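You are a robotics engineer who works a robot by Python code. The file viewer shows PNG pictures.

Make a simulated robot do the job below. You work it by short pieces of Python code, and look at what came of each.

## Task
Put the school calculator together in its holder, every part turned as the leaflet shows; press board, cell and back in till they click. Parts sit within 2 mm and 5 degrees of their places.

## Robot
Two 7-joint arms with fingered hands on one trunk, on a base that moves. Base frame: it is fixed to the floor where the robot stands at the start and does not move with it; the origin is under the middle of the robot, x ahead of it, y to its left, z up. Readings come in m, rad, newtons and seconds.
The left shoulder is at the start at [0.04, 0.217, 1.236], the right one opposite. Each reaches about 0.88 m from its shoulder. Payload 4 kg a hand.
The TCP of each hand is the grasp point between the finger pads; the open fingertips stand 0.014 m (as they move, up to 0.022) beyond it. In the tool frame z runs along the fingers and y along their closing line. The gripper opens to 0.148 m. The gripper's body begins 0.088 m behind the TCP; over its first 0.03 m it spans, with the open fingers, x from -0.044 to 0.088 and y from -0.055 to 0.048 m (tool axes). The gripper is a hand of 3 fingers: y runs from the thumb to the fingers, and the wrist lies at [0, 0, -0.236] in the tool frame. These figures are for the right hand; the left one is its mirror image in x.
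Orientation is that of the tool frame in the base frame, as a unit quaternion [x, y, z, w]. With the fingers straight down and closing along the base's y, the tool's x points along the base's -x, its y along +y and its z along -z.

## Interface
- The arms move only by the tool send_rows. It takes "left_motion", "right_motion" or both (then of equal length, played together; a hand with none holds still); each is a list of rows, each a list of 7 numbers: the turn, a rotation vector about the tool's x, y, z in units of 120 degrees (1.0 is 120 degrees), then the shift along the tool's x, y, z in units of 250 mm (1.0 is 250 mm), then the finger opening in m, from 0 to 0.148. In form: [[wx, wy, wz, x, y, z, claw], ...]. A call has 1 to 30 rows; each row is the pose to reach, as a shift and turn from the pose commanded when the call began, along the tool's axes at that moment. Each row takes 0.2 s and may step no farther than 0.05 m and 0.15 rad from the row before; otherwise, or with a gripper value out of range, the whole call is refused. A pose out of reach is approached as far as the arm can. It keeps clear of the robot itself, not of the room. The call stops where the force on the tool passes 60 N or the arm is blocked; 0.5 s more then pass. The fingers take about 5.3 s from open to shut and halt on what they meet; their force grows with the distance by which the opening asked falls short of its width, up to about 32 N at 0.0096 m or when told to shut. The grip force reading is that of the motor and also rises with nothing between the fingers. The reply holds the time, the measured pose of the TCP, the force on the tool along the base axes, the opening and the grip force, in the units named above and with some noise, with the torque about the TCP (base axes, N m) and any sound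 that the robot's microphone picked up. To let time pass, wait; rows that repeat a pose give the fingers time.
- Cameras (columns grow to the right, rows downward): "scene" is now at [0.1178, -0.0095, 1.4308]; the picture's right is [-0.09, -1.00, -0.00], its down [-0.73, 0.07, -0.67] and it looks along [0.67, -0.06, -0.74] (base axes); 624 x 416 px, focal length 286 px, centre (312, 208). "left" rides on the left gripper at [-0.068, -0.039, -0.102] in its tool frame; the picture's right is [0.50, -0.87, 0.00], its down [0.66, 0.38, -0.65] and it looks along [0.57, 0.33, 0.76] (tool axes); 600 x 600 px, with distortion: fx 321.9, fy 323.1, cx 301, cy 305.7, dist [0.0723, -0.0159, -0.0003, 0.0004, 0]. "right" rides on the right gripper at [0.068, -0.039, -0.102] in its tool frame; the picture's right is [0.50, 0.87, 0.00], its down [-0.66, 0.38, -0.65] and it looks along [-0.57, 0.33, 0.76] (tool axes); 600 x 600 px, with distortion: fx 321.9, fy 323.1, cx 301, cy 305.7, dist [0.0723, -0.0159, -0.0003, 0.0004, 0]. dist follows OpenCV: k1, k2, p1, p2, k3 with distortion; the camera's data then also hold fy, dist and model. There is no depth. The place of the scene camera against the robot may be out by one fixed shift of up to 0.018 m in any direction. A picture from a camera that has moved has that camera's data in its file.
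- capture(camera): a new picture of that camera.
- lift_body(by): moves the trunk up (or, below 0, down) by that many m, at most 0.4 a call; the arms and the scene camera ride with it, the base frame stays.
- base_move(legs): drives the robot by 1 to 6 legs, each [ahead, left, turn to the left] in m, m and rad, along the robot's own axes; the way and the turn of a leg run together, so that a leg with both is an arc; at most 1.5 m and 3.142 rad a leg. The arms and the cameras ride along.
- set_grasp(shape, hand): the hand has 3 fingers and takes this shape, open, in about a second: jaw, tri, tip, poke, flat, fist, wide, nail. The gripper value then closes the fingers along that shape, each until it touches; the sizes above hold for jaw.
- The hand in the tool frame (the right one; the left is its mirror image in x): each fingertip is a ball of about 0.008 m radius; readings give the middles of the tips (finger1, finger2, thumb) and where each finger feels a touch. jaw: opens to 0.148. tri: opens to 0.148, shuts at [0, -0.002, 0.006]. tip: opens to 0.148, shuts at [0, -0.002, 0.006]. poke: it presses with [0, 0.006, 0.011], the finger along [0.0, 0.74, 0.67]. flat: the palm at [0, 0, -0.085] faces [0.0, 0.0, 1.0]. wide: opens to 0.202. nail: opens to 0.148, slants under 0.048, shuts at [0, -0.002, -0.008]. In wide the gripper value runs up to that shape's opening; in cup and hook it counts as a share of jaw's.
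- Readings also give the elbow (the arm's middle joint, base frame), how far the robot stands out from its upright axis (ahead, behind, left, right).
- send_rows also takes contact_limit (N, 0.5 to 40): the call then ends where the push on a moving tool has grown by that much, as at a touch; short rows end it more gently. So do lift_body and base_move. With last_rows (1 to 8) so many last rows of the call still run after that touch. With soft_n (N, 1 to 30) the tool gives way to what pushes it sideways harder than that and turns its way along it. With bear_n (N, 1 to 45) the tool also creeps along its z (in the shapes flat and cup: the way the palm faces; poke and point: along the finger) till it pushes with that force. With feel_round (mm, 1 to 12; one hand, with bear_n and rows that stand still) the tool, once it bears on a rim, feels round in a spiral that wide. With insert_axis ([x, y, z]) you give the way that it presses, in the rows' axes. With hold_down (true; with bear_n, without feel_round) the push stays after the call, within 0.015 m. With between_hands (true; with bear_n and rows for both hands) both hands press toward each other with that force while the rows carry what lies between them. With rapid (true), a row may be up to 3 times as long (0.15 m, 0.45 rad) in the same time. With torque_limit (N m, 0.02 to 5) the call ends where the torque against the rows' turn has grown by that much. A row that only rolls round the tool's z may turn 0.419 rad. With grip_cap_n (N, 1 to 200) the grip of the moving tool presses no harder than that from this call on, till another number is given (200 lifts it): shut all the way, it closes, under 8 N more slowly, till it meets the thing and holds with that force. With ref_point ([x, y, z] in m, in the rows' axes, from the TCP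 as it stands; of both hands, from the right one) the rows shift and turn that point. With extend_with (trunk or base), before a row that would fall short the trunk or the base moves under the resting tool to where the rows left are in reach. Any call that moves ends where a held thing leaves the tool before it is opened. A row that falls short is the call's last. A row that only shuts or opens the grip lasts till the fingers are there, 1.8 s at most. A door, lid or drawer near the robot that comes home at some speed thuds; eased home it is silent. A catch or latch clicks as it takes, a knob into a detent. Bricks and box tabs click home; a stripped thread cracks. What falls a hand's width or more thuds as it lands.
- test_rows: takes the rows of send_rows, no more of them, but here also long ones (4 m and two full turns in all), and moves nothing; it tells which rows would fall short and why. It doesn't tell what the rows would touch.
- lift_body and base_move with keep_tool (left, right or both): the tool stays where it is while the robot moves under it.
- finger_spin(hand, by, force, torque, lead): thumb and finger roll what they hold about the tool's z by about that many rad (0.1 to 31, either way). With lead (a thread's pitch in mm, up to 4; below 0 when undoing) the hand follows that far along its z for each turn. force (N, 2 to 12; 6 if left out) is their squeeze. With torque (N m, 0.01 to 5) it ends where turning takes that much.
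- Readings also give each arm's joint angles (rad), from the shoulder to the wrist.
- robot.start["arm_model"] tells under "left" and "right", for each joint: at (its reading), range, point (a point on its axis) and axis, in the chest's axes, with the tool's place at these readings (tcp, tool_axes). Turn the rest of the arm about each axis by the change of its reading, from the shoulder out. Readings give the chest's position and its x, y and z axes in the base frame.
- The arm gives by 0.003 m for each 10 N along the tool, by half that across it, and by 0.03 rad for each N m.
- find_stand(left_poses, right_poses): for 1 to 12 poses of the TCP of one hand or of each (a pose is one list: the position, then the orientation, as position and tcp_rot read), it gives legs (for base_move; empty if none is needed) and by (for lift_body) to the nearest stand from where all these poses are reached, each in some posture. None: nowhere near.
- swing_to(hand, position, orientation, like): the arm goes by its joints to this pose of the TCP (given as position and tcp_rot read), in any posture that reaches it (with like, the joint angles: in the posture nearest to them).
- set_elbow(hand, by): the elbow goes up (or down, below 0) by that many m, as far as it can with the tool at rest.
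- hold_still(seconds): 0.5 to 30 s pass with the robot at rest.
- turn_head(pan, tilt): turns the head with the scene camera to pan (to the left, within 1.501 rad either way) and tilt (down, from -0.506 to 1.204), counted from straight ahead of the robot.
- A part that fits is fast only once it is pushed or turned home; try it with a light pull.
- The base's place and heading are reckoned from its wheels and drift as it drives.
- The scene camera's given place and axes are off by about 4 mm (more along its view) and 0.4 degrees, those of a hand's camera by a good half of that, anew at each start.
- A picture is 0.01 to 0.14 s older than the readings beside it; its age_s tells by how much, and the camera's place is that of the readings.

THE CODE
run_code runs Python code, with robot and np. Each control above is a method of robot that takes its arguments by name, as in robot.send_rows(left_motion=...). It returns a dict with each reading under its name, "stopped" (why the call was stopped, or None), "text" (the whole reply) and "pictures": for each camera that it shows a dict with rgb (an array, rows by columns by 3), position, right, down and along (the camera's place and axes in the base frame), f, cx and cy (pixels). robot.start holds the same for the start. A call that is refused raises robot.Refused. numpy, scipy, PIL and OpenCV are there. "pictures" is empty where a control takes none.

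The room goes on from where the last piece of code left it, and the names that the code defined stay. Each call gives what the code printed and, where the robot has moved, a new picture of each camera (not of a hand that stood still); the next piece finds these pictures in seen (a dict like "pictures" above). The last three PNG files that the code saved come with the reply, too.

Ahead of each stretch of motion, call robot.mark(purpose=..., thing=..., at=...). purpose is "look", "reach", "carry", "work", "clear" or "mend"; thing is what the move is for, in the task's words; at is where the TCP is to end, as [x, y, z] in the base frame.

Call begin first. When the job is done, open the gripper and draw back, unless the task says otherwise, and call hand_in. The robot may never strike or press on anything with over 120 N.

Request:
begin()

```text
The code runs in /workdir/runs/start0.
t: 0.0
left_position: [0.4367, 0.1162, 1.1693]
left_tcp_rot: [0.0, 1.0, 0.0, -0.002]
left_ft_force: [-0.1, -1.0, 0.1]
left_ft_torque: [0.01, 0.0, 0.01]
left_width: 0.1479
left_grip_force: 0.0
left_shape: jaw
left_fingertips: [[-0.0716, 0.0421, 0.0064], [0.0708, 0.0415, 0.006], [0.0, -0.082, 0.0052]]
left_joint angles: [1.997, 0.538, -1.59, 1.855, -1.847, 2.035, -0.92]
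left_elbow: [0.3386, 0.3789, 1.3732]
right_position: [0.413, -0.3153, 1.17]
right_tcp_rot: [0.001, 1.0, 0.001, 0.0]
right_ft_force: [-0.2, -0.1, 0.3]
right_ft_torque: [0.01, -0.01, 0.02]
right_width: 0.1478
right_grip_force: 0.0
right_shape: jaw
right_fingertips: [[0.0711, 0.0416, 0.0058], [-0.0706, 0.0403, 0.0066], [-0.0002, -0.082, 0.0064]]
right_joint angles: [-0.407, 2.4, 0.459, 1.946, -1.309, 1.468, 1.77]
right_elbow: [0.1761, -0.4541, 1.4807]
trunk travel left (down, up): [-0.406, 0.1]
robot x, y, heading: [-0.0051, 0.0002, 0.001]
stands out: [0.532, 0.276, 0.437, 0.535]
chest position: [0.0054, -0.0006, 1.2355]
chest axes: [[1.0, 0.0, -0.004], [0.0, 1.0, 0.0007], [0.004, -0.0007, 1.0]]
head pan, tilt: [-0.093, 0.826]
at 0 s; pictures: scene, right, left
```

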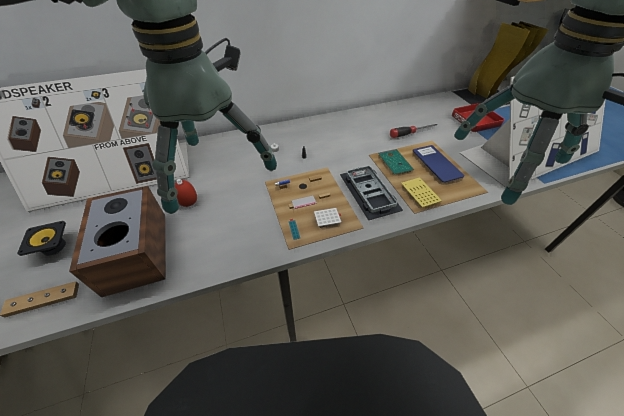

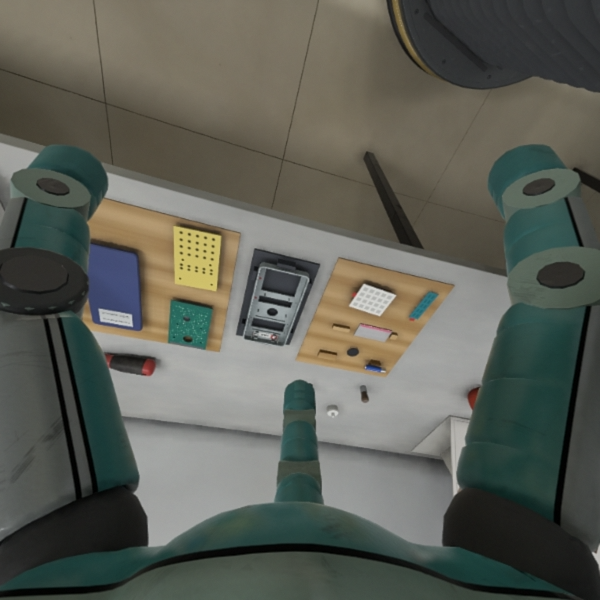

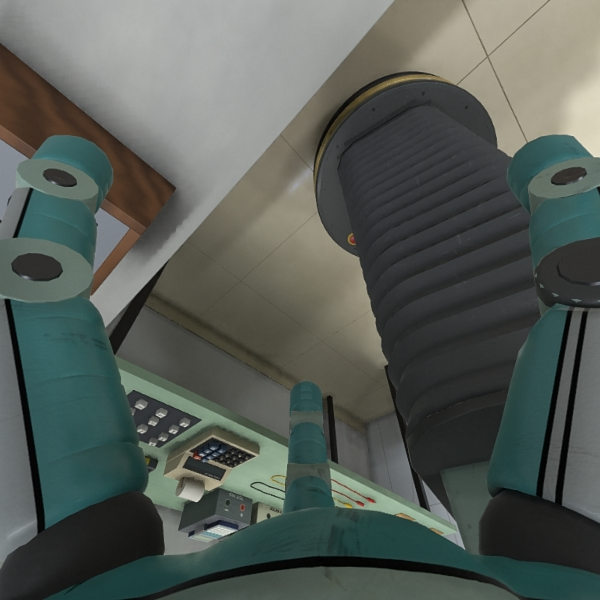

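```python
import numpy as np, cv2
from PIL import Image
from scipy.spatial.transform import Rotation as R
S=robot.start
print(S.keys())
for k,p in S['pictures'].items():
    print(k,{a:(b if a!='rgb' else b.shape) for a,b in p.items()})
print(S['arm_model'])
def crop(p,box,name,scale=4):
    im=Image.fromarray(p['rgb']).crop(box)
    im=im.resize((int(im.width*scale),int(im.height*scale)),Image.LANCZOS); im.save(name)
P=S['pictures']
crop(P['scene'],(250,110,510,260),'a.png',5)
crop(P['right'],(70,190,470,430),'b.png',3.5)
crop(P['scene'],(440,40,624,220),'c.png',5)
```

```text
dict_keys(['stopped', 'text', 't', 'left_position', 'left_tcp_rot', 'left_ft_force', 'left_ft_torque', 'left_width', 'left_grip_force', 'left_shape', 'left_fingertips', 'left_joint angles', 'left_elbow', 'right_position', 'right_tcp_rot', 'right_ft_force', 'right_ft_torque', 'right_width', 'right_grip_force', 'right_shape', 'right_fingertips', 'right_joint angles', 'right_elbow', 'trunk travel left (down, up)', 'robot x, y, heading', 'stands out', 'chest position', 'chest axes', 'head pan, tilt', 'pictures', 'arm_model'])
scene {'position': array([ 0.1178, -0.0095,  1.4308]), 'right': array([-9.180e-02, -9.958e-01, -3.000e-04]), 'down': array([-0.7349,  0.0679, -0.6748]), 'along': array([ 0.672 , -0.0617, -0.738 ]), 'f': 285.9, 'cx': 312.0, 'cy': 208.0, 'age_s': 0.023, 'rgb': (416, 624, 3)}
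right {'position': array([ 0.3446, -0.3544,  1.2723]), 'right': array([-0.4992,  0.8665,  0.0016]), 'down': array([0.6562, 0.3767, 0.6538]), 'along': array([ 0.5659,  0.3275, -0.7567]), 'f': 321.9, 'cx': 301.0, 'cy': 305.7, 'fy': 323.1, 'dist': array([ 0.0723, -0.0159, -0.0003,  0.0004,  0.    ]), 'model': 'radial', 'age_s': 0.023, 'rgb': (600, 600, 3)}
left {'position': array([0.5056, 0.0763, 1.2703]), 'right': array([-4.989e-01, -8.667e-01,  1.000e-04]), 'down': array([-0.6555,  0.3775,  0.6541]), 'along': array([-0.5669,  0.3263, -0.7564]), 'f': 321.9, 'cx': 301.0, 'cy': 305.7, 'fy': 323.1, 'dist': array([ 0.0723, -0.0159, -0.0003,  0.0004,  0.    ]), 'model': 'radial', 'age_s': 0.033, 'rgb': (600, 600, 3)}
{'left': {'at': [1.99683, 0.53704, -1.59052, 1.85476, -1.84638, 2.03453, -0.91996], 'range': [[-1.15192, 2.96706], [-0.40143, 2.56563], [-2.56563, 2.56563], [0.03491, 2.51327], [-2.86234, 2.86234], [-2.86234, 2.86234], [-3.00197, 3.00197]], 'point': [[0.035, 0.1473, 0.0009], [0.035, 0.2174, 0.0008], [0.1206, 0.2735, 0.04], [0.3345, 0.3785, 0.1374], [0.3819, 0.3, 0.1572], [0.4264, 0.1172, 0.1738], [0.4268, 0.1171, 0.1188]], 'axis': [[0.0, -1.0, 0.0007], [-0.4169, 0.0006, 0.9089], [-0.781, -0.5118, -0.3579], [0.4077, 0.0162, -0.913], [-0.2353, 0.968, -0.0879], [0.5214, 0.6891, 0.5032], [-0.0071, 0.001, 1.0]], 'slides': [False, False, False, False, False, False, False], 'tcp': [0.428, 0.117, -0.0619], 'tool_axes': [[-1.0, 0.0004, -0.0071], [0.0005, 1.0, -0.001], [0.0071, -0.001, -1.0]]}, 'right': {'at': [-0.40719, 2.40018, 0.4585, 1.94691, -1.30882, 1.4673, 1.77029], 'range': [[-1.15192, 2.96706], [-0.40143, 2.56563], [-2.56563, 2.56563], [0.03491, 2.51327], [-2.86234, 2.86234], [-2.86234, 2.86234], [-3.00197, 3.00197]], 'point': [[0.035, -0.1455, 0.0011], [0.035, -0.2157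, 0.0011], [0.0668, -0.2896, 0.0755], [0.1691, -0.4524, 0.2467], [0.256, -0.4186, 0.2363], [0.4014, -0.3145, 0.1756], [0.4019, -0.3145, 0.1206]], 'axis': [[0.0, -1.0, 0.0007], [-0.9198, 0.0003, 0.3924], [0.2894, -0.6749, 0.6788], [-0.1694, 0.6619, 0.7302], [0.7699, 0.5514, -0.3211], [-0.1674, 0.8489, -0.5013], [0.0082, 0.0003, -1.0]], 'slides': [False, False, False, False, False, False, False], 'tcp': [0.4034, -0.3144, -0.06], 'tool_axes': [[-1.0, 0.0001, -0.0082], [0.0001, 1.0, 0.0003], [0.0082, 0.0003, -1.0]]}}
at 0 s; pictures: a.png, b.png, c.png
```

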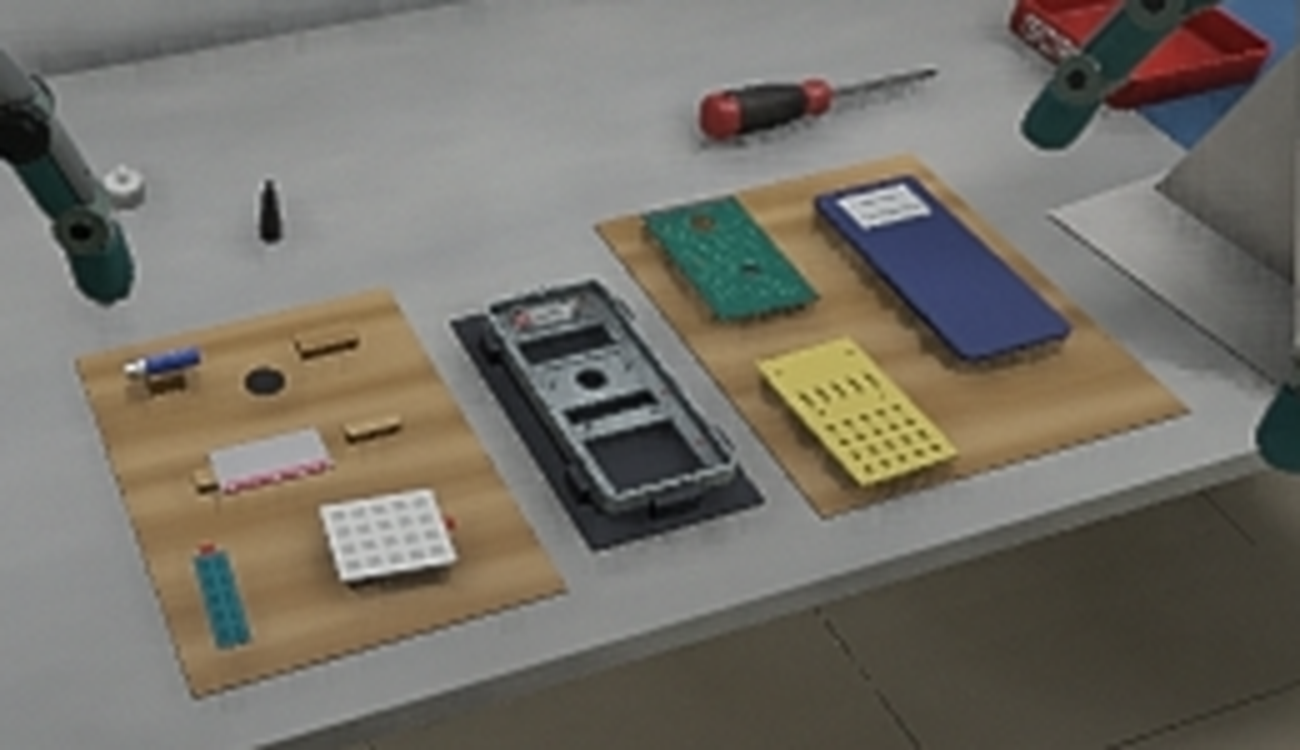

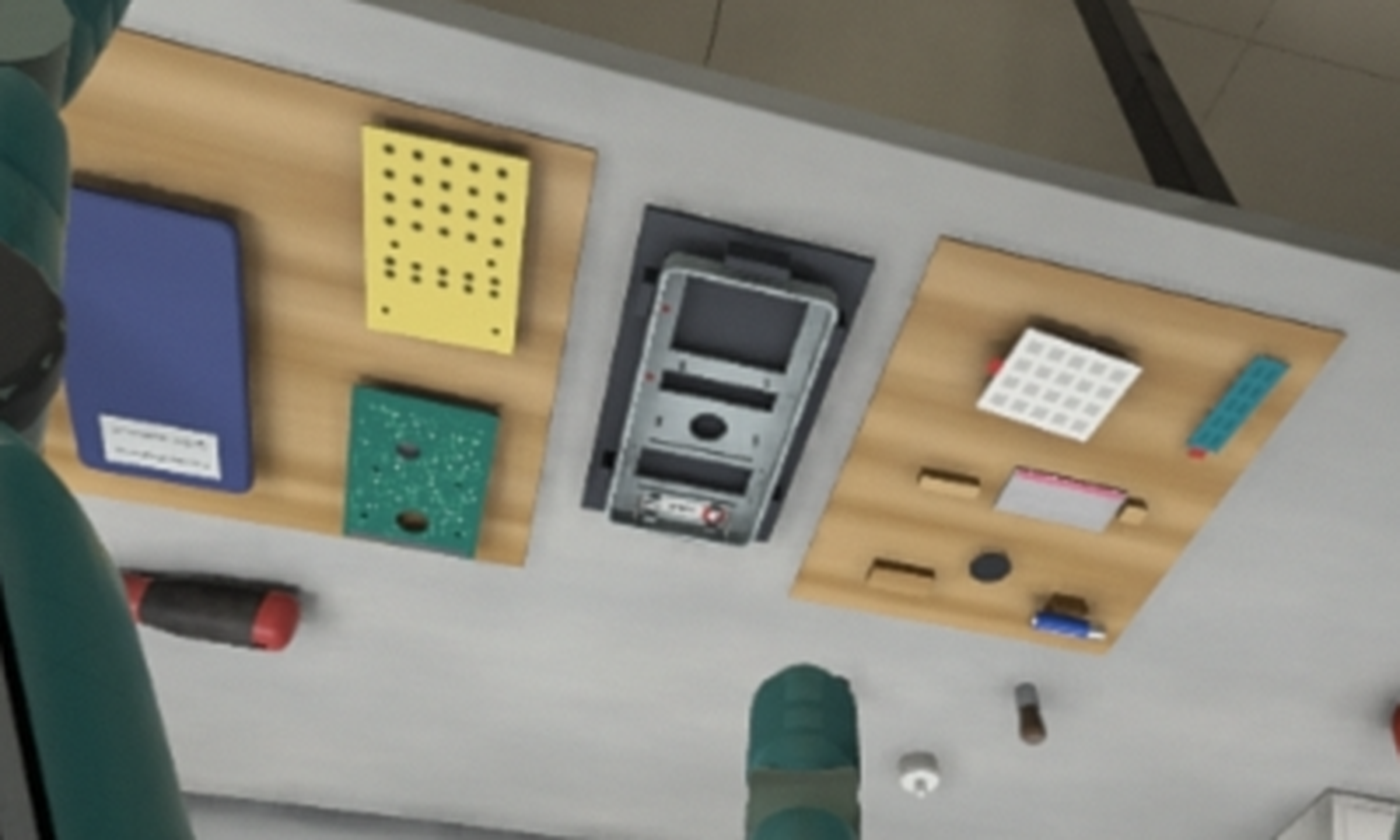

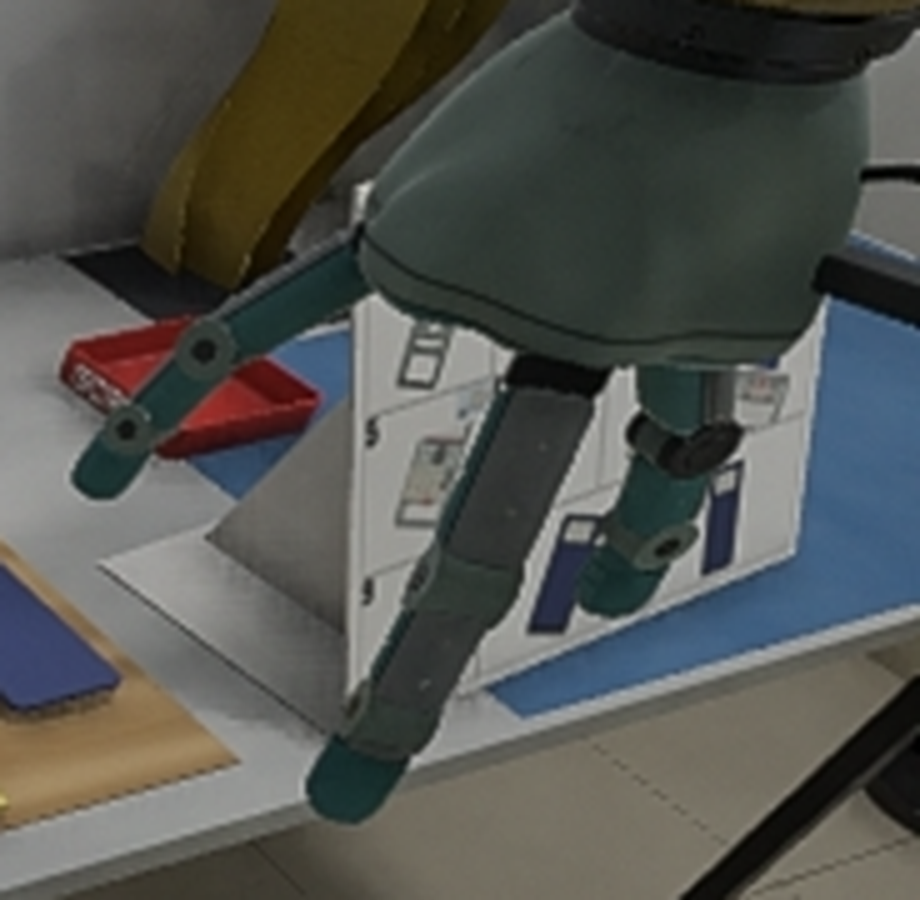

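```python
def ray(p,u,v):
    if 'dist' in p and p['dist'] is not None:
        K=np.array([[p['f'],0,p['cx']],[0,p['fy'],p['cy']],[0,0,1]])
        x,y=cv2.undistortPointsIter(np.array([[[u,v]]],float),K,np.array(p['dist'],float),None,None,(3,50,1e-9))[0,0]
    else:
        x,y=(u-p['cx'])/p['f'],(v-p['cy'])/p['f']
    d=x*np.array(p['right'])+y*np.array(p['down'])+np.array(p['along'])
    return np.array(p['position'],float),d/np.linalg.norm(d)
def proj(p,X):
    X=np.atleast_2d(np.array(X,float))-p['position']
    c=np.stack([X@p['right'],X@p['down'],X@p['along']],1)
    x=c[:,0]/c[:,2]; y=c[:,1]/c[:,2]
    if 'dist' in p:
        k1,k2,p1,p2,k3=p['dist']; r2=x*x+y*y; s=1+k1*r2+k2*r2*r2
        xd=x*s+2*p1*x*y+p2*(r2+2*x*x); yd=y*s+p1*(r2+2*y*y)+2*p2*x*y
        return np.stack([p['f']*xd+p['cx'],p['fy']*yd+p['cy']],1)
    return np.stack([p['f']*x+p['cx'],p['f']*y+p['cy']],1)
def onz(p,u,v,z):
    o,d=ray(p,u,v); return o+d*(z-o[2])/d[2]
def tri(obs):
    A=np.zeros((3,3));b=np.zeros(3);rs=[]
    for p,u,v in obs:
        o,d=ray(p,u,v); M=np.eye(3)-np.outer(d,d); A+=M;b+=M@o; rs.append((o,M))
    X=np.linalg.solve(A,b); return X,[float(np.linalg.norm(M@(X-o))) for o,M in rs]
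np.set_printoptions(precision=4,suppress=True,linewidth=160)
sc=lambda x,y:(P['scene'],250+x/5-.5,110+y/5-.5)
rc=lambda x,y:(P['right'],70+x/3.5-.5,190+y/3.5-.5)
for n,a,b in [('Lmat nr',(567,590),(942,237)),('Lmat nl',(195,697),(1347,332)),('Lmat fl',(77,358),(1108,655)),('Lmat fr',(388,289),(792,596)),('Rmat nl',(826,519),(597,149)),('Rmat fl',(596,224),(525,567)),('hold nl',(594,551),(875,259)),('hold nr',(767,502),(646,205))]:
    print(n,*tri([sc(*a),rc(*b)]))
```

```text
Lmat nr [ 0.5421 -0.1772  0.8727] [0.005670827948311619, 0.005670827948311745]
Lmat nl [0.4968 0.0086 0.8694] [0.006399496538689005, 0.006399496538689007]
Lmat fl [0.7325 0.0681 0.8719] [0.008047854421414001, 0.008047854421414079]
Lmat fr [ 0.7784 -0.1173  0.8717] [0.007487158170721897, 0.007487158170721557]
Rmat nl [ 0.5729 -0.318   0.8775] [0.004879977156618748, 0.0048799771566187455]
Rmat fl [ 0.8253 -0.255   0.8748] [0.007786734263574695, 0.00778673426357437]
hold nl [ 0.5649 -0.1959  0.8733] [0.005809228732444223, 0.0058092287324441735]
hold nr [ 0.5866 -0.2914  0.8774] [0.005366831009532626, 0.005366831009532674]
at 0 s; pictures: none, as the robot has not moved
```

```python
th=0.239
Rt=R.from_rotvec([0,0,th]).as_matrix()
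T=lambda X:Rt.T@np.array(X)
for n,(u,v) in dict(bl=(509,187),br=(599.4,150.4),foot=(460,153.5),edge1=(283,265),edge2=(480,205),edge3=(620,162),spk=(166,278),spk2=(103,296)).items():
    X=onz(P['scene'],u,v,0.872); print(n,X,T(X))
X=onz(P['right'],368,155,0); print('leg foot',X,T(X))
o,d=ray(P['scene'],511,77)
for z in [1.0,1.05,1.1,1.15,1.2]:
    X=o+d*(z-o[2])/d[2]; print(X,T(X))
crop(P['scene'],(0,0,624,416),'a.png',2.5)
```

```text
bl [ 0.6556 -0.6204  0.872 ] [ 0.4901 -0.758   0.872 ]
br [ 0.793  -1.0081  0.872 ] [ 0.5318 -1.1671  0.872 ]
foot [ 0.8187 -0.5505  0.872 ] [ 0.6651 -0.7287  0.872 ]
edge1 [0.4603 0.0243 0.872 ] [ 0.453  -0.0853  0.872 ]
edge2 [ 0.5961 -0.5045  0.872 ] [ 0.4597 -0.6312  0.872 ]
edge3 [ 0.7313 -1.0259  0.872 ] [ 0.4676 -1.1698  0.872 ]
spk [0.4513 0.2773 0.872 ] [0.5041 0.1626 0.872 ]
spk2 [0.4209 0.3966 0.872 ] [0.5029 0.2857 0.872 ]
leg foot [0.5412 0.0456 0.    ] [ 0.5366 -0.0838  0.    ]
[ 1.0666 -0.7987  1.    ] [ 0.8472 -1.0285  1.    ]
[ 0.9565 -0.7071  1.05  ] [ 0.7619 -0.9134  1.05  ]
[ 0.8463 -0.6155  1.1   ] [ 0.6766 -0.7984  1.1   ]
[ 0.7362 -0.5239  1.15  ] [ 0.5913 -0.6833  1.15  ]
[ 0.6261 -0.4323  1.2   ] [ 0.506  -0.5682  1.2   ]
at 0 s; pictures: a.png
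```

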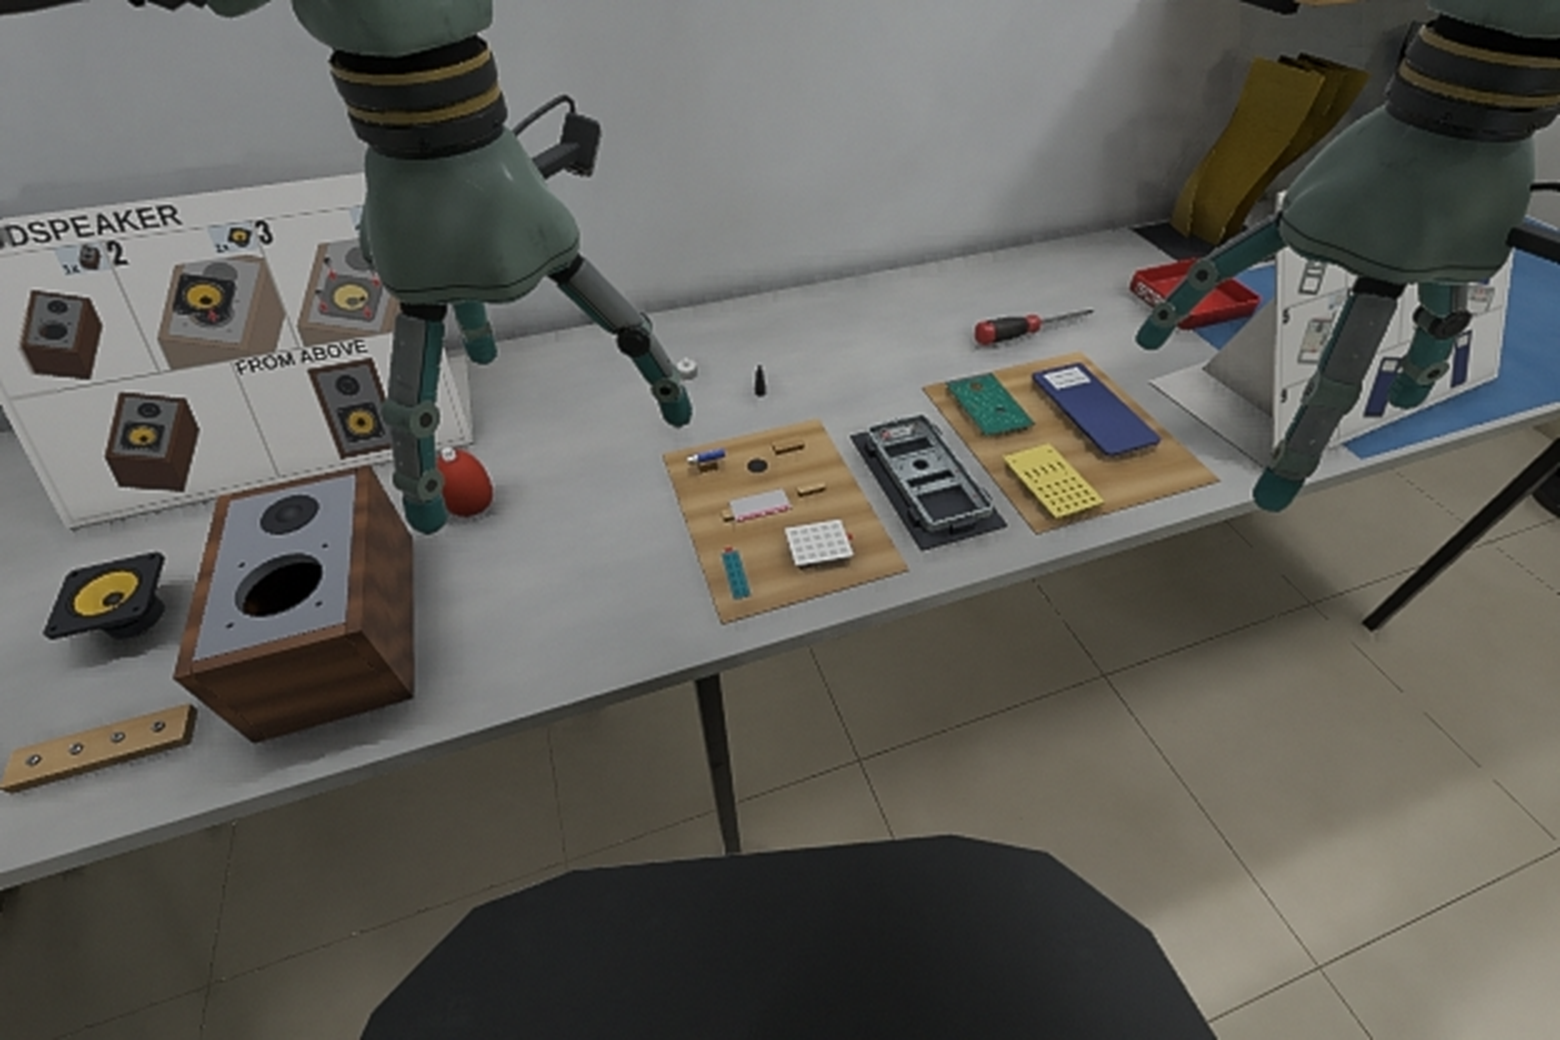

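```python
tgt=Rt@np.array([0.17,-0.335,0]); d=tgt[:2]-np.array([-0.005,0])
c,s=np.cos(th/2),np.sin(th/2)
leg=[c*d[0]+s*d[1],-s*d[0]+c*d[1],th]
print(leg)
robot.mark(purpose="reach",thing="calculator holder",at=list(map(float,tgt+Rt@np.array([0.44,0.116,1.17]))))
r=robot.base_move(legs=[[float(x) for x in leg]])
print(r['text'])
```

```text
[np.float64(0.21368925336370237), np.float64(-0.3129402982065076), 0.239]
t: 3.3
left_position: [0.6449, -0.0708, 1.1694]
left_tcp_rot: [-0.119, 0.993, 0.001, -0.001]
left_ft_force: [0.5, 0.3, -0.3]
left_ft_torque: [-0.02, -0.01, 0.0]
left_width: 0.1479
left_grip_force: 0.0
left_shape: jaw
left_fingertips: [[-0.0716, 0.0421, 0.0064], [0.0708, 0.0415, 0.006], [0.0, -0.082, 0.0052]]
left_joint angles: [1.997, 0.536, -1.59, 1.854, -1.847, 2.035, -0.92]
left_elbow: [0.4892, 0.1602, 1.3718]
right_position: [0.7235, -0.4963, 1.1706]
right_tcp_rot: [-0.117, 0.993, 0.001, 0.0]
right_ft_force: [0.8, 0.2, 0.4]
right_ft_torque: [-0.01, 0.0, 0.01]
right_width: 0.1478
right_grip_force: 0.0
right_shape: jaw
right_fingertips: [[0.0711, 0.0416, 0.0058], [-0.0706, 0.0403, 0.0066], [-0.0002, -0.082, 0.0064]]
right_joint angles: [-0.407, 2.4, 0.459, 1.946, -1.307, 1.468, 1.77]
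right_elbow: [0.5249, -0.6839, 1.4836]
trunk travel left (down, up): [-0.406, 0.1]
robot x, y, heading: [0.2479, -0.2814, 0.237]
stands out: [0.531, 0.276, 0.437, 0.535]
chest position: [0.253, -0.284, 1.2349]
chest axes: [[0.9724, 0.2334, -0.0036], [-0.2334, 0.9724, 0.0002], [0.0035, 0.0006, 1.0]]
head pan, tilt: [-0.093, 0.826]
at 3 s; pictures: scene, right, left
```

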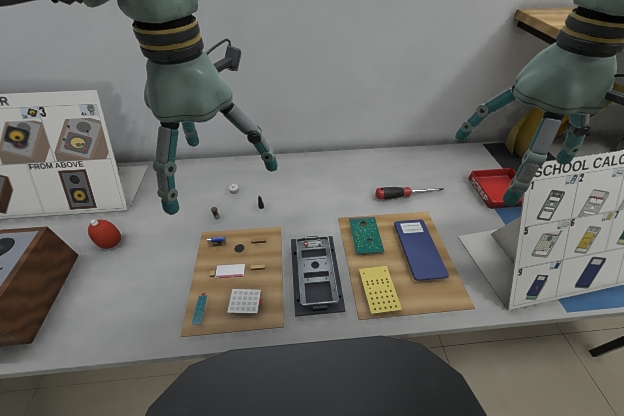

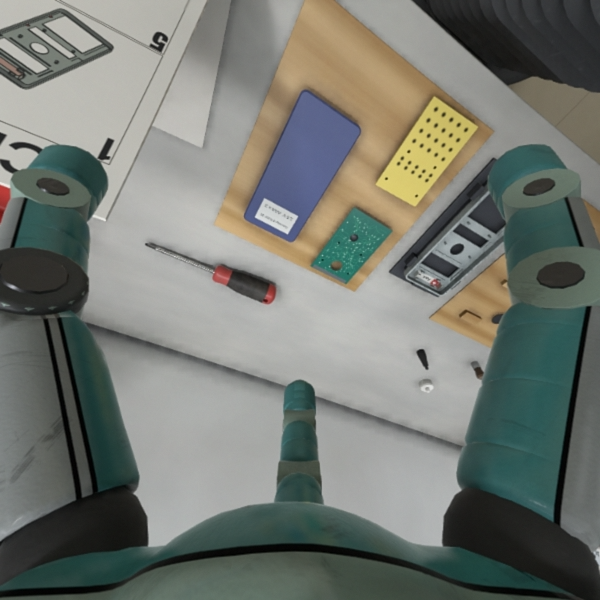

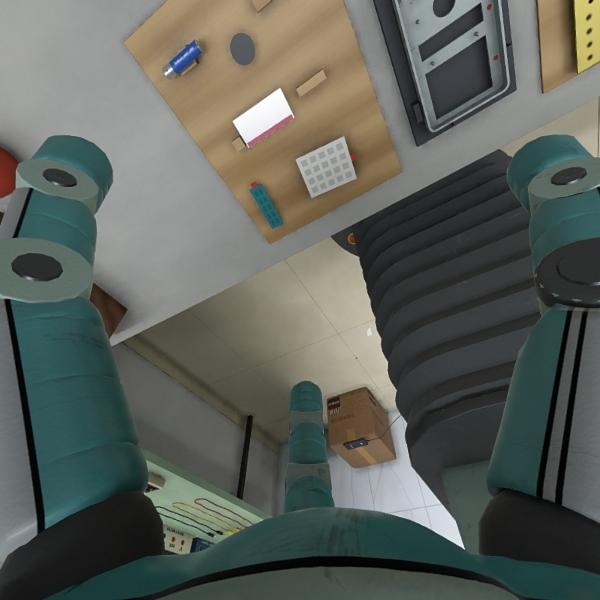

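```python
def cap(cam,n=6):
    ps=[];rs=[]
    for i in range(n):
        r=robot.capture(camera=cam); ps.append(r['pictures'][cam]); rs.append(r)
    p=dict(ps[-1])
    p['rgbf']=np.mean([q['rgb'].astype(np.float32) for q in ps],0)
    p['rgb']=np.clip(p['rgbf']+.5,0,255).astype(np.uint8)
    p['position']=np.mean([q['position'] for q in ps],0)
    M=np.stack([np.mean([q[k] for q in ps],0) for k in('right','down','along')],1)
    U,_,V=np.linalg.svd(M); M=U@V
    p['right'],p['down'],p['along']=M.T
    p['sd']=np.std([q['position'] for q in ps],0)
    p['r']={k:v for k,v in rs[-1].items() if k!='pictures'}
    return p
s1=cap('scene'); r1=cap('right'); l1=cap('left')
print(s1['sd'],r1['sd'],l1['sd']); print(l1['r']['text'])
crop(s1,(170,190,480,345),'a.png',5)
crop(l1,(120,0,540,250),'b.png',3.6)
crop(r1,(0,0,520,330),'c.png',3)
```

```text
[0. 0. 0.] [0. 0. 0.] [0. 0. 0.]
taken
at 3 s; pictures: a.png, b.png, c.png
```

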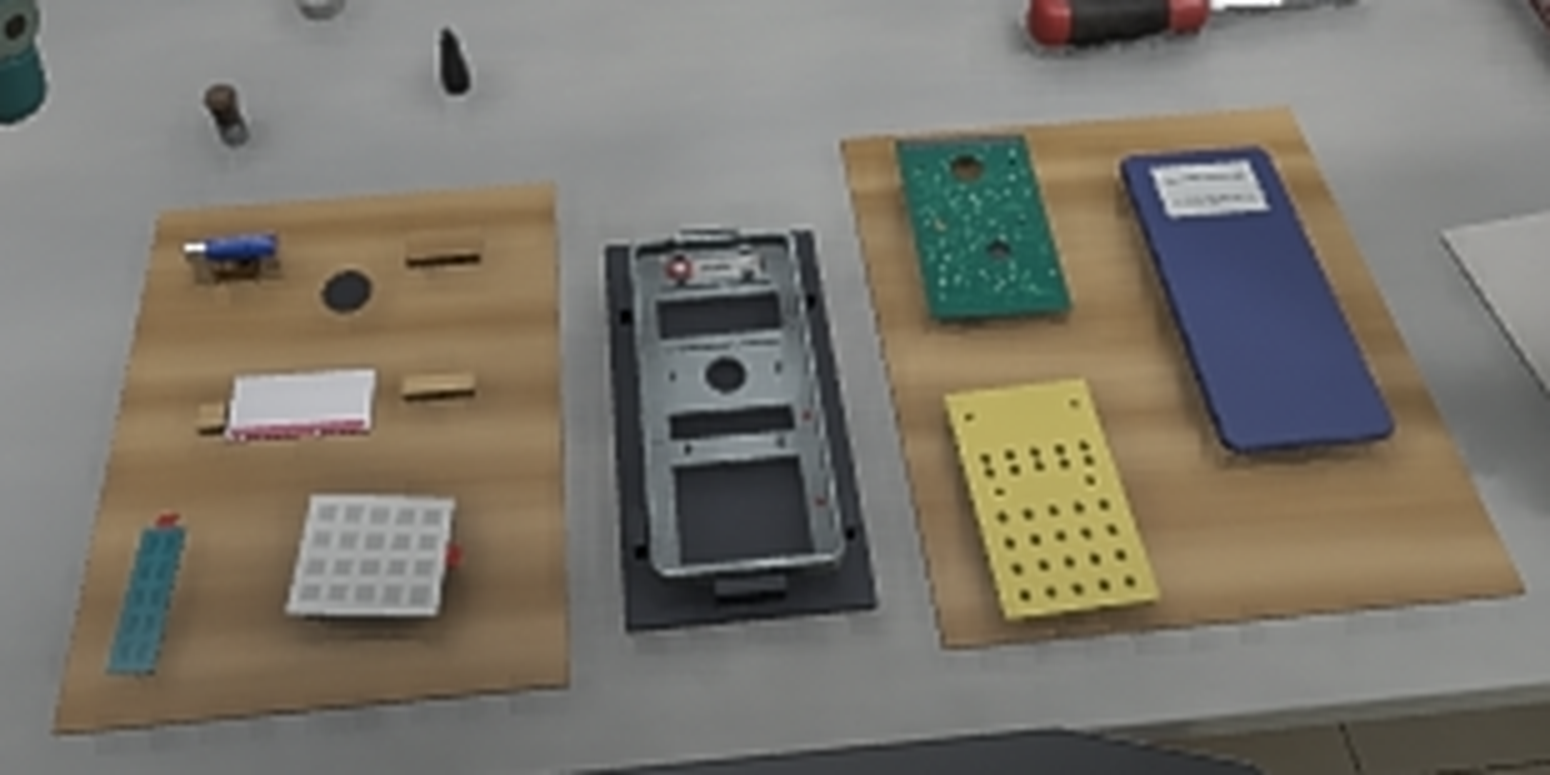

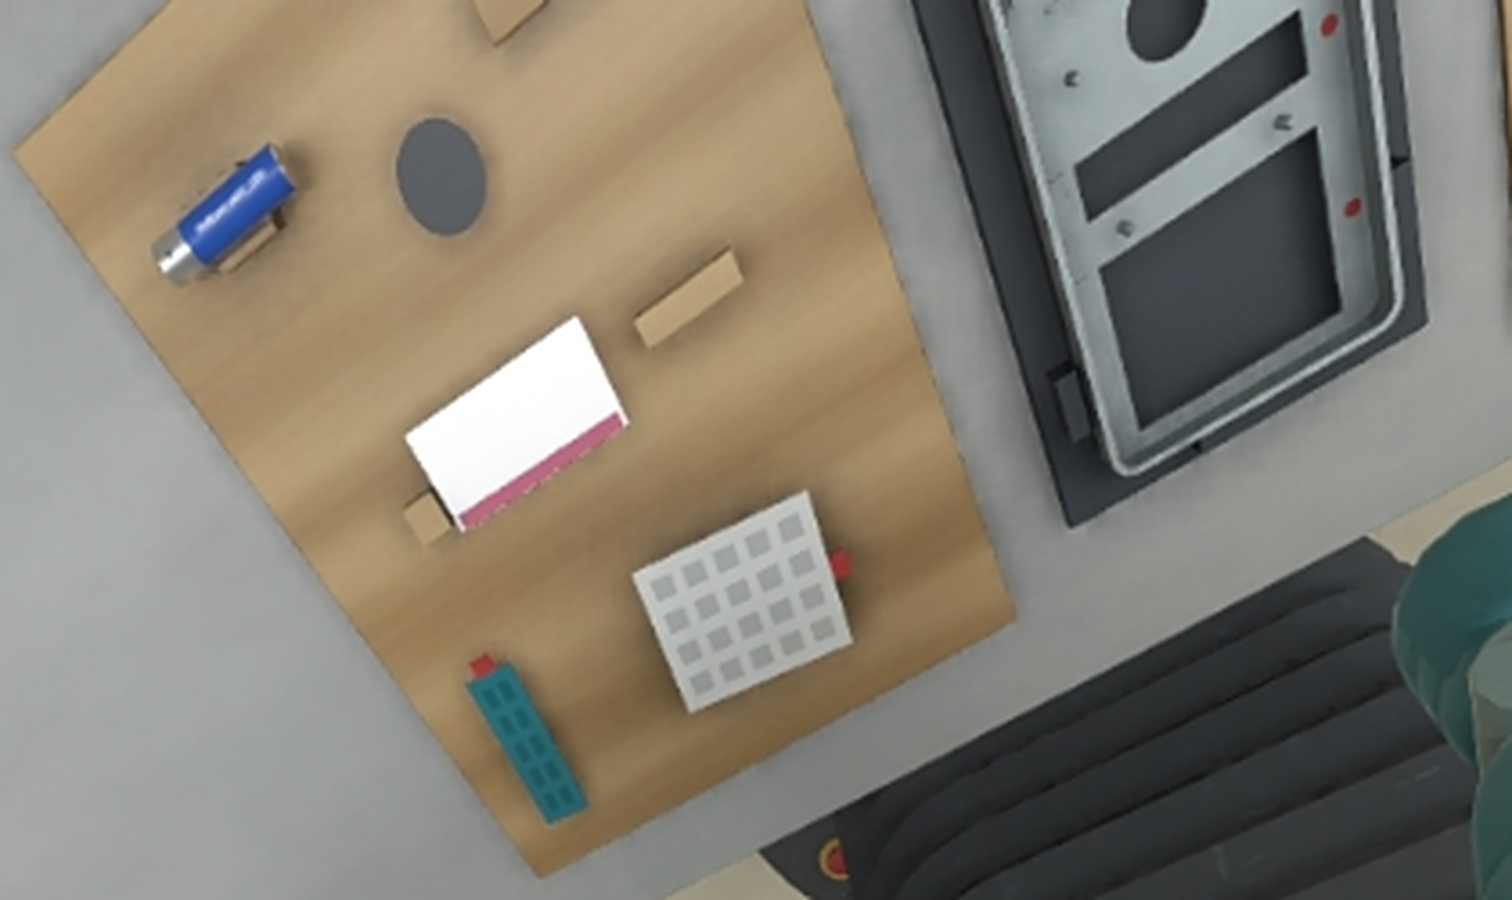

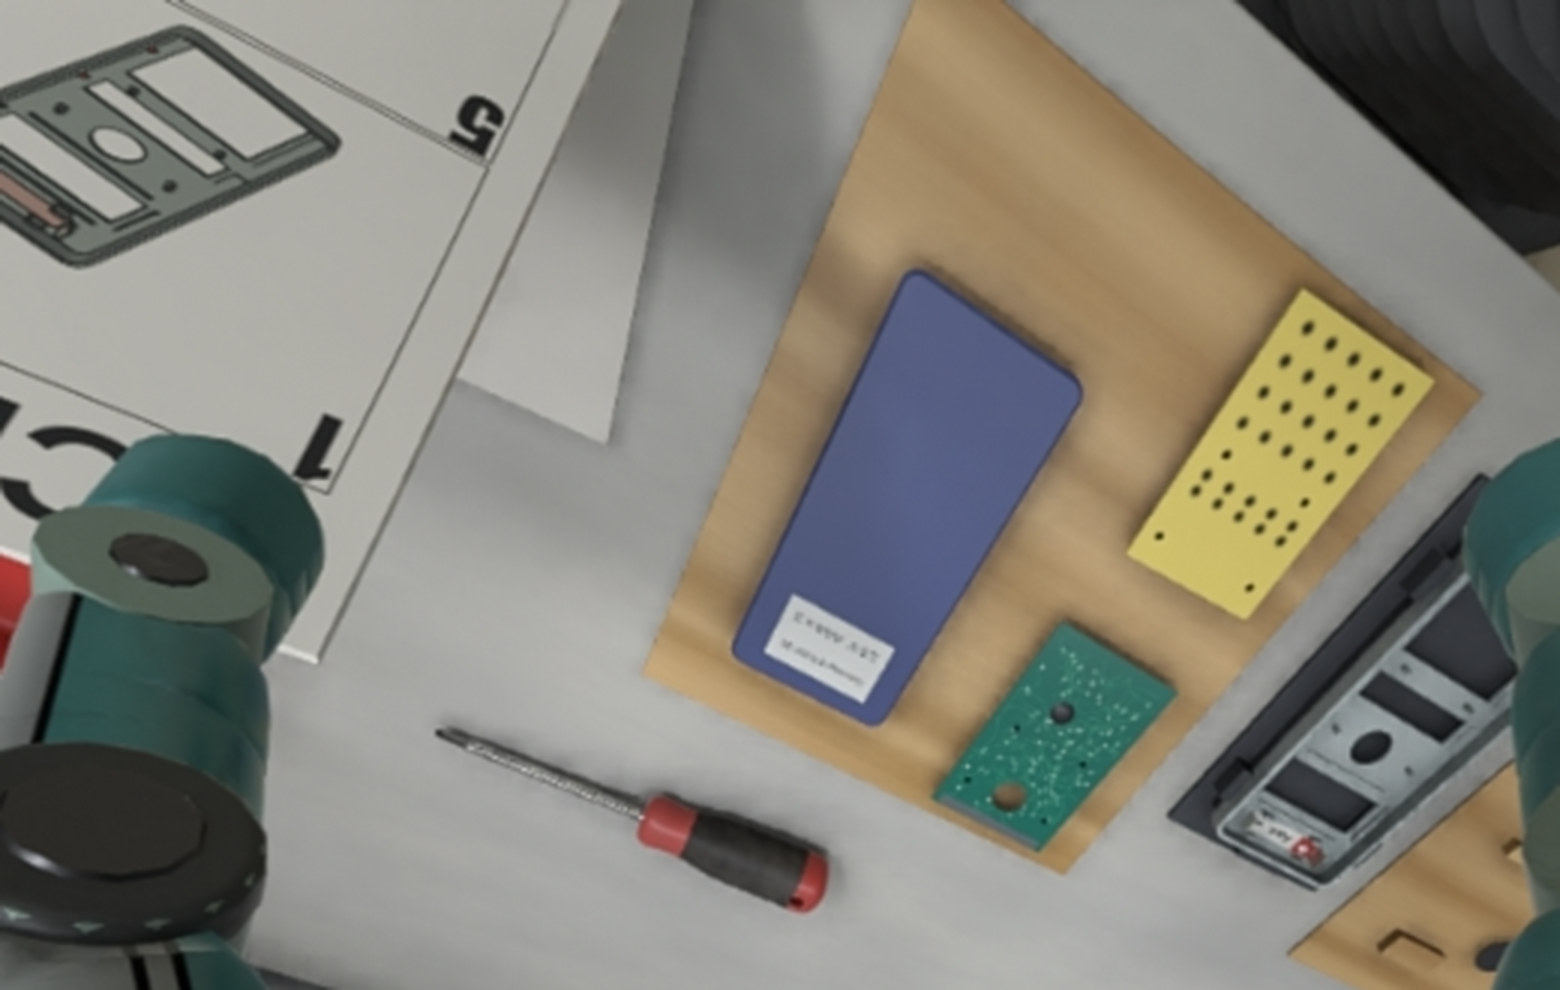

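```python
s_=lambda x,y:(s1,170+x/5-.5,190+y/5-.5)
l_=lambda x,y:(l1,120+x/3.6-.5,y/3.6-.5)
r_=lambda x,y:(r1,x/3-.5,y/3-.5)
for n,o in [('Lfl',[s_(160,214),l_(14,153)]),('Lnl',[s_(53,735),l_(541,879)]),('Lnr',[s_(570,687),l_(1017,620)]),('Hnl',[s_(626,632),l_(1071,527)]),('Hnr',[s_(877,607),l_(1428,322)]),
 ('Rnl',[s_(943,650),r_(1482,395)]),('Rfl',[s_(840,141),r_(1066,875)]),('Rfr',[s_(1291,107),r_(643,672)]),('Hfr',[s_(811,231),r_(1169,816)]),('foot',[s_(1442,231),r_(608,443)])]:
    X,e=tri(o); print(n,T(X),np.round(e[0],4),[T(onz(*q,0.872)) for q in o])
X,e=tri([(s1,526,156.5),r_(319,661)]); print('leaflet tl',T(X),e, T(onz(s1,508.5,309.5,0.872)))
CAM={'right':np.array([0.068,-0.039,-0.102]),'left':np.array([-0.068,-0.039,-0.102])}
for h,p in (('right',r1),('left',l1)):
    Rm=R.from_quat(r[h+'_tcp_rot']).as_matrix()
    print(h,Rm.T@(p['position']-r[h+'_position']),Rm.T@p['right'],Rm.T@p['down'],Rm.T@p['along'])
    Rm=R.from_quat(S[h+'_tcp_rot']).as_matrix(); p=P[h]
    print(h,Rm.T@(p['position']-S[h+'_position']),Rm.T@p['right'],Rm.T@p['down'],Rm.T@p['along'])
```

```text
Lfl [ 0.7412 -0.1132  0.8779] 0.0043 [array([ 0.7449, -0.1155,  0.872 ]), array([ 0.7422, -0.1063,  0.872 ])]
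Lnl [ 0.4992 -0.1098  0.8693] 0.0047 [array([ 0.4977, -0.116 ,  0.872 ]), array([ 0.4995, -0.1058,  0.872 ])]
Lnr [ 0.4979 -0.3029  0.866 ] 0.0065 [array([ 0.4969, -0.3097,  0.872 ]), array([ 0.4994, -0.296 ,  0.872 ])]
Hnl [ 0.5169 -0.326   0.8667] 0.0063 [array([ 0.5161, -0.3323,  0.872 ]), array([ 0.5179, -0.3191,  0.872 ])]
Hnr [ 0.5165 -0.4269  0.8663] 0.0066 [array([ 0.5166, -0.4324,  0.872 ]), array([ 0.5176, -0.4179,  0.872 ])]
Rnl [ 0.4955 -0.4569  0.8693] 0.003 [array([ 0.4973, -0.4551,  0.872 ]), array([ 0.4932, -0.4603,  0.872 ])]
Rfl [ 0.7533 -0.4563  0.8722] 0.005 [array([ 0.7598, -0.4556,  0.872 ]), array([ 0.7479, -0.4591,  0.872 ])]
Rfr [ 0.7487 -0.6904  0.8797] 0.0044 [array([ 0.7605, -0.695 ,  0.872 ]), array([ 0.7484, -0.6919,  0.872 ])]
Hfr [ 0.6973 -0.4337  0.8727] 0.0054 [array([ 0.7041, -0.4326,  0.872 ]), array([ 0.692 , -0.4367,  0.872 ])]
foot [ 0.6648 -0.7321  0.8822] 0.003 [array([ 0.6749, -0.7385,  0.872 ]), array([ 0.6657, -0.7344,  0.872 ])]
leaflet tl [ 0.6249 -0.7307  1.1397] [0.008722932267344156, 0.008722932267344129] [ 0.4883 -0.7587  0.872 ]
right [ 0.0703 -0.0382 -0.1029] [0.5007 0.8656 0.0001] [-0.6547  0.3788 -0.6541] [-0.5662  0.3275  0.7564]
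right [ 0.0683 -0.039  -0.1024] [0.5009 0.8655 0.0001] [-0.6554  0.3793 -0.653 ] [-0.5652  0.3271  0.7574]
left [-0.0681 -0.0392 -0.1019] [ 0.5039 -0.8638 -0.001 ] [ 0.6525  0.3814 -0.6548] [0.566  0.3292 0.7558]
left [-0.0685 -0.0399 -0.1013] [ 0.4989 -0.8667  0.0019] [ 0.6581  0.3775 -0.6515] [0.5639 0.3263 0.7587]
at 3 s; pictures: none, as the robot has not moved
```

```python
from scipy.spatial.transform import Slerp
from scipy.ndimage import gaussian_filter1d
def W(p):
    q=dict(p)
    for k in('position','right','down','along'): q[k]=T(p[k])
    return q
_cap=cap
def cap(cam,n=6): return W(_cap(cam,n))
s1,r1,l1=W(s1),W(r1),W(l1)
D0=np.diag([-1.,1,-1])
Rz=lambda a:R.from_rotvec([0,0,np.radians(a)]).as_matrix()
down=lambda yaw:Rz(yaw)@D0
def meas(r,h): return T(r[h+'_position']),Rt.T@R.from_quat(r[h+'_tcp_rot']).as_matrix()
def yawtilt(Rm):
    E=Rm@D0; y=np.degrees(np.arctan2(E[1,0]-E[0,1],E[0,0]+E[1,1])); return y,np.degrees(R.from_matrix(E@Rz(-y)).as_rotvec()[:2])
CMD={h:meas(r,h) for h in('left','right')}; GR={'left':0.148,'right':0.148}
LAST=r
def torows(h,poses):
    p0,R0=CMD[h]; rows=[]
    for p,Rm,g in poses:
        rows.append([*map(float,R.from_matrix(R0.T@Rm).as_rotvec()/np.radians(120)),*map(float,R0.T@(p-p0)/0.25),float(g)])
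    return rows
def path(h,wps,g=None,v=0.04,w=0.125,n=None,blend=0.06,gspan=(0,1)):
    """wps: list of (p,Rm); corners rounded, eased at both ends"""
    pts=[CMD[h]]+[(np.array(p,float),Rm) for p,Rm in wps]
    cost=[max(np.linalg.norm(b[0]-a[0])/v,R.from_matrix(a[1].T@b[1]).magnitude()/w,1e-3) for a,b in zip(pts,pts[1:])]
    t=np.r_[0,np.cumsum(cost)]; L=t[-1]; t/=L
    tt=np.linspace(0,1,401)
    Pp=np.stack([np.interp(tt,t,[q[0][i] for q in pts]) for i in range(3)],1)
    if len(pts)>2 and blend>0:
        ext=np.r_[2*Pp[0]-Pp[:0:-1],Pp,2*Pp[-1]-Pp[-2::-1]]
        Pp=gaussian_filter1d(ext,blend*400,axis=0)[400:801]
    sl=Slerp(t,R.from_matrix([q[1] for q in pts]))
    if n is None: n=int(np.ceil(L))+(2 if L>1.5 else 1)
    vel=np.ones(n)
    if n>=5: vel[0]=vel[-1]=.35; vel[1]=vel[-2]=.75
    elif n>=3: vel[0]=vel[-1]=.6
    ss=np.clip(np.cumsum(vel)/vel.sum(),0,1)
    g0=GR[h]; g=g0 if g is None else g
    return [(np.array([np.interp(s,tt,Pp[:,i]) for i in range(3)]),sl(s).as_matrix(),g0+(g-g0)*np.clip(((k+1)/n-gspan[0])/(gspan[1]-gspan[0]),0,1)) for k,s in enumerate(ss)]
def brief(r,h):
    p,Rm=meas(r,h); y,tl=yawtilt(Rm)
    print(f"t={r['t']} stop={r['stopped']} {h} p={p} yaw={y:.2f} tilt={tl} F={T(r[h+'_ft_force'])} Tq={T(r[h+'_ft_torque'])} w={r[h+'_width']} gf={r[h+'_grip_force']}")
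    print('   tips',r[h+'_fingertips'],'q',r[h+'_joint angles'])
    known=set(S.keys())
    print('   extra',{k:v for k,v in r.items() if k not in known})
    print('   ',[l for l in r['text'].split('\n') if l.split(':')[0] not in r])
def send(plans,**kw):
    global LAST
    r=robot.send_rows(**{h+'_motion':torows(h,ps) for h,ps in plans.items()},**kw)
    for h,ps in plans.items():
        if r['stopped'] or 'bear_n' in kw: CMD[h]=(meas(r,h)[0],ps[-1][1])
        else: CMD[h]=(ps[-1][0],ps[-1][1])
        GR[h]=ps[-1][2]; brief(r,h)
    LAST=r; return r
def test(plans): print(robot.test_rows(**{h+'_motion':torows(h,ps) for h,ps in plans.items()})['text'])
def mark(pu,thing,at): robot.mark(purpose=pu,thing=thing,at=[float(x) for x in Rt@np.array(at)])
# leaflet look pose
cen=np.array([0.577,-0.945,1.005]); az=-3; dep=33; dist=0.30
dv=np.array([np.cos(np.radians(dep))*np.cos(np.radians(az)),np.cos(np.radians(dep))*np.sin(np.radians(az)),-np.sin(np.radians(dep))])
Rl=Rz(az)@R.from_rotvec([0,-np.radians(35),0]).as_matrix()@down(-30)
pl=cen-dist*dv-Rl@CAM['right']; print(pl,cen-dist*dv,[pl+Rl@np.array(t) for t in r['right_fingertips']])
pp=path('right',[(pl,Rl)]); print(len(pp),CMD['right'][0]); test({'right':pp})
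nrm=np.cross([0.042,-0.41,0],[0.137,0.02,0.268]); nrm/=np.linalg.norm(nrm); print(nrm)
for p,Rm,g in pp: print([round(float((p+Rm@np.array(t)-[0.488,-0.758,0.872])@nrm),3) for t in r['right_fingertips']],p)
```

```text
[ 0.4483 -0.9385  1.1298] [ 0.3257 -0.9318  1.1684] [array([ 0.422 , -0.8654,  1.1017]), array([ 0.5185, -0.9426,  1.171 ]), array([ 0.4148, -1.0079,  1.1011])]
10 [ 0.5854 -0.6535  1.1706]
every row is in reach
right fingertips at the last pose, as now bent (base frame): [[0.613, -0.741, 1.103], [0.725, -0.792, 1.173], [0.639, -0.88, 1.103]]
[-0.884  -0.0906  0.4586]
[0.101, -0.022, 0.053] [ 0.5796 -0.6656  1.1689]
[0.109, -0.01, 0.067] [ 0.567  -0.6917  1.1651]
[0.118, 0.007, 0.086] [ 0.5503 -0.7265  1.1602]
[0.128, 0.025, 0.105] [ 0.5336 -0.7612  1.1552]
[0.137, 0.044, 0.123] [ 0.5169 -0.796   1.1502]
[0.146, 0.063, 0.14] [ 0.5001 -0.8307  1.1452]
[0.155, 0.083, 0.158] [ 0.4834 -0.8655  1.1402]
[0.164, 0.104, 0.174] [ 0.4667 -0.9002  1.1353]
[0.17, 0.119, 0.187] [ 0.4541 -0.9263  1.1315]
[0.173, 0.127, 0.192] [ 0.4483 -0.9385  1.1298]
at 3 s; pictures: scene
```

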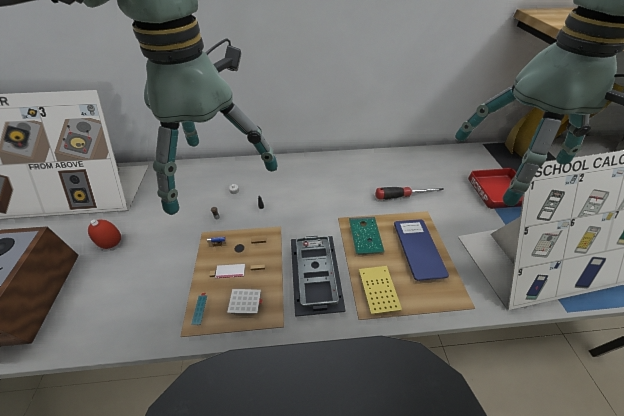

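```python
Rmid=Slerp([0,1],R.from_matrix([CMD['right'][1],Rl]))(0.38).as_matrix()
pp=path('right',[([0.49,-0.72,1.17],Rmid),(pl,Rl)],blend=0.15)
mark('look','leaflet',pl)
r=send({'right':pp})
rl=cap('right')
Image.fromarray(rl['rgb'][:450]).rotate(180).resize((1680,1260),Image.LANCZOS).save('a.png')
```

```text
t=7.0 stop=None right p=[ 0.4458 -0.9368  1.1309] yaw=-32.99 tilt=[ -1.7989 -34.706 ] F=[-0.1682 -0.2678 -0.6   ] Tq=[-0.0002  0.0412  0.01  ] w=0.1478 gf=0.1
   tips [[0.0711, 0.0416, 0.0058], [-0.0706, 0.0403, 0.0066], [-0.0002, -0.082, 0.0064]] q [1.114, 2.224, -1.131, 2.03, -1.517, 1.056, 1.693]
   extra {"right joints allow a turn about the tool's z of": [2.793, -4.538]}
    []
at 7 s; pictures: scene, right, a.png
```

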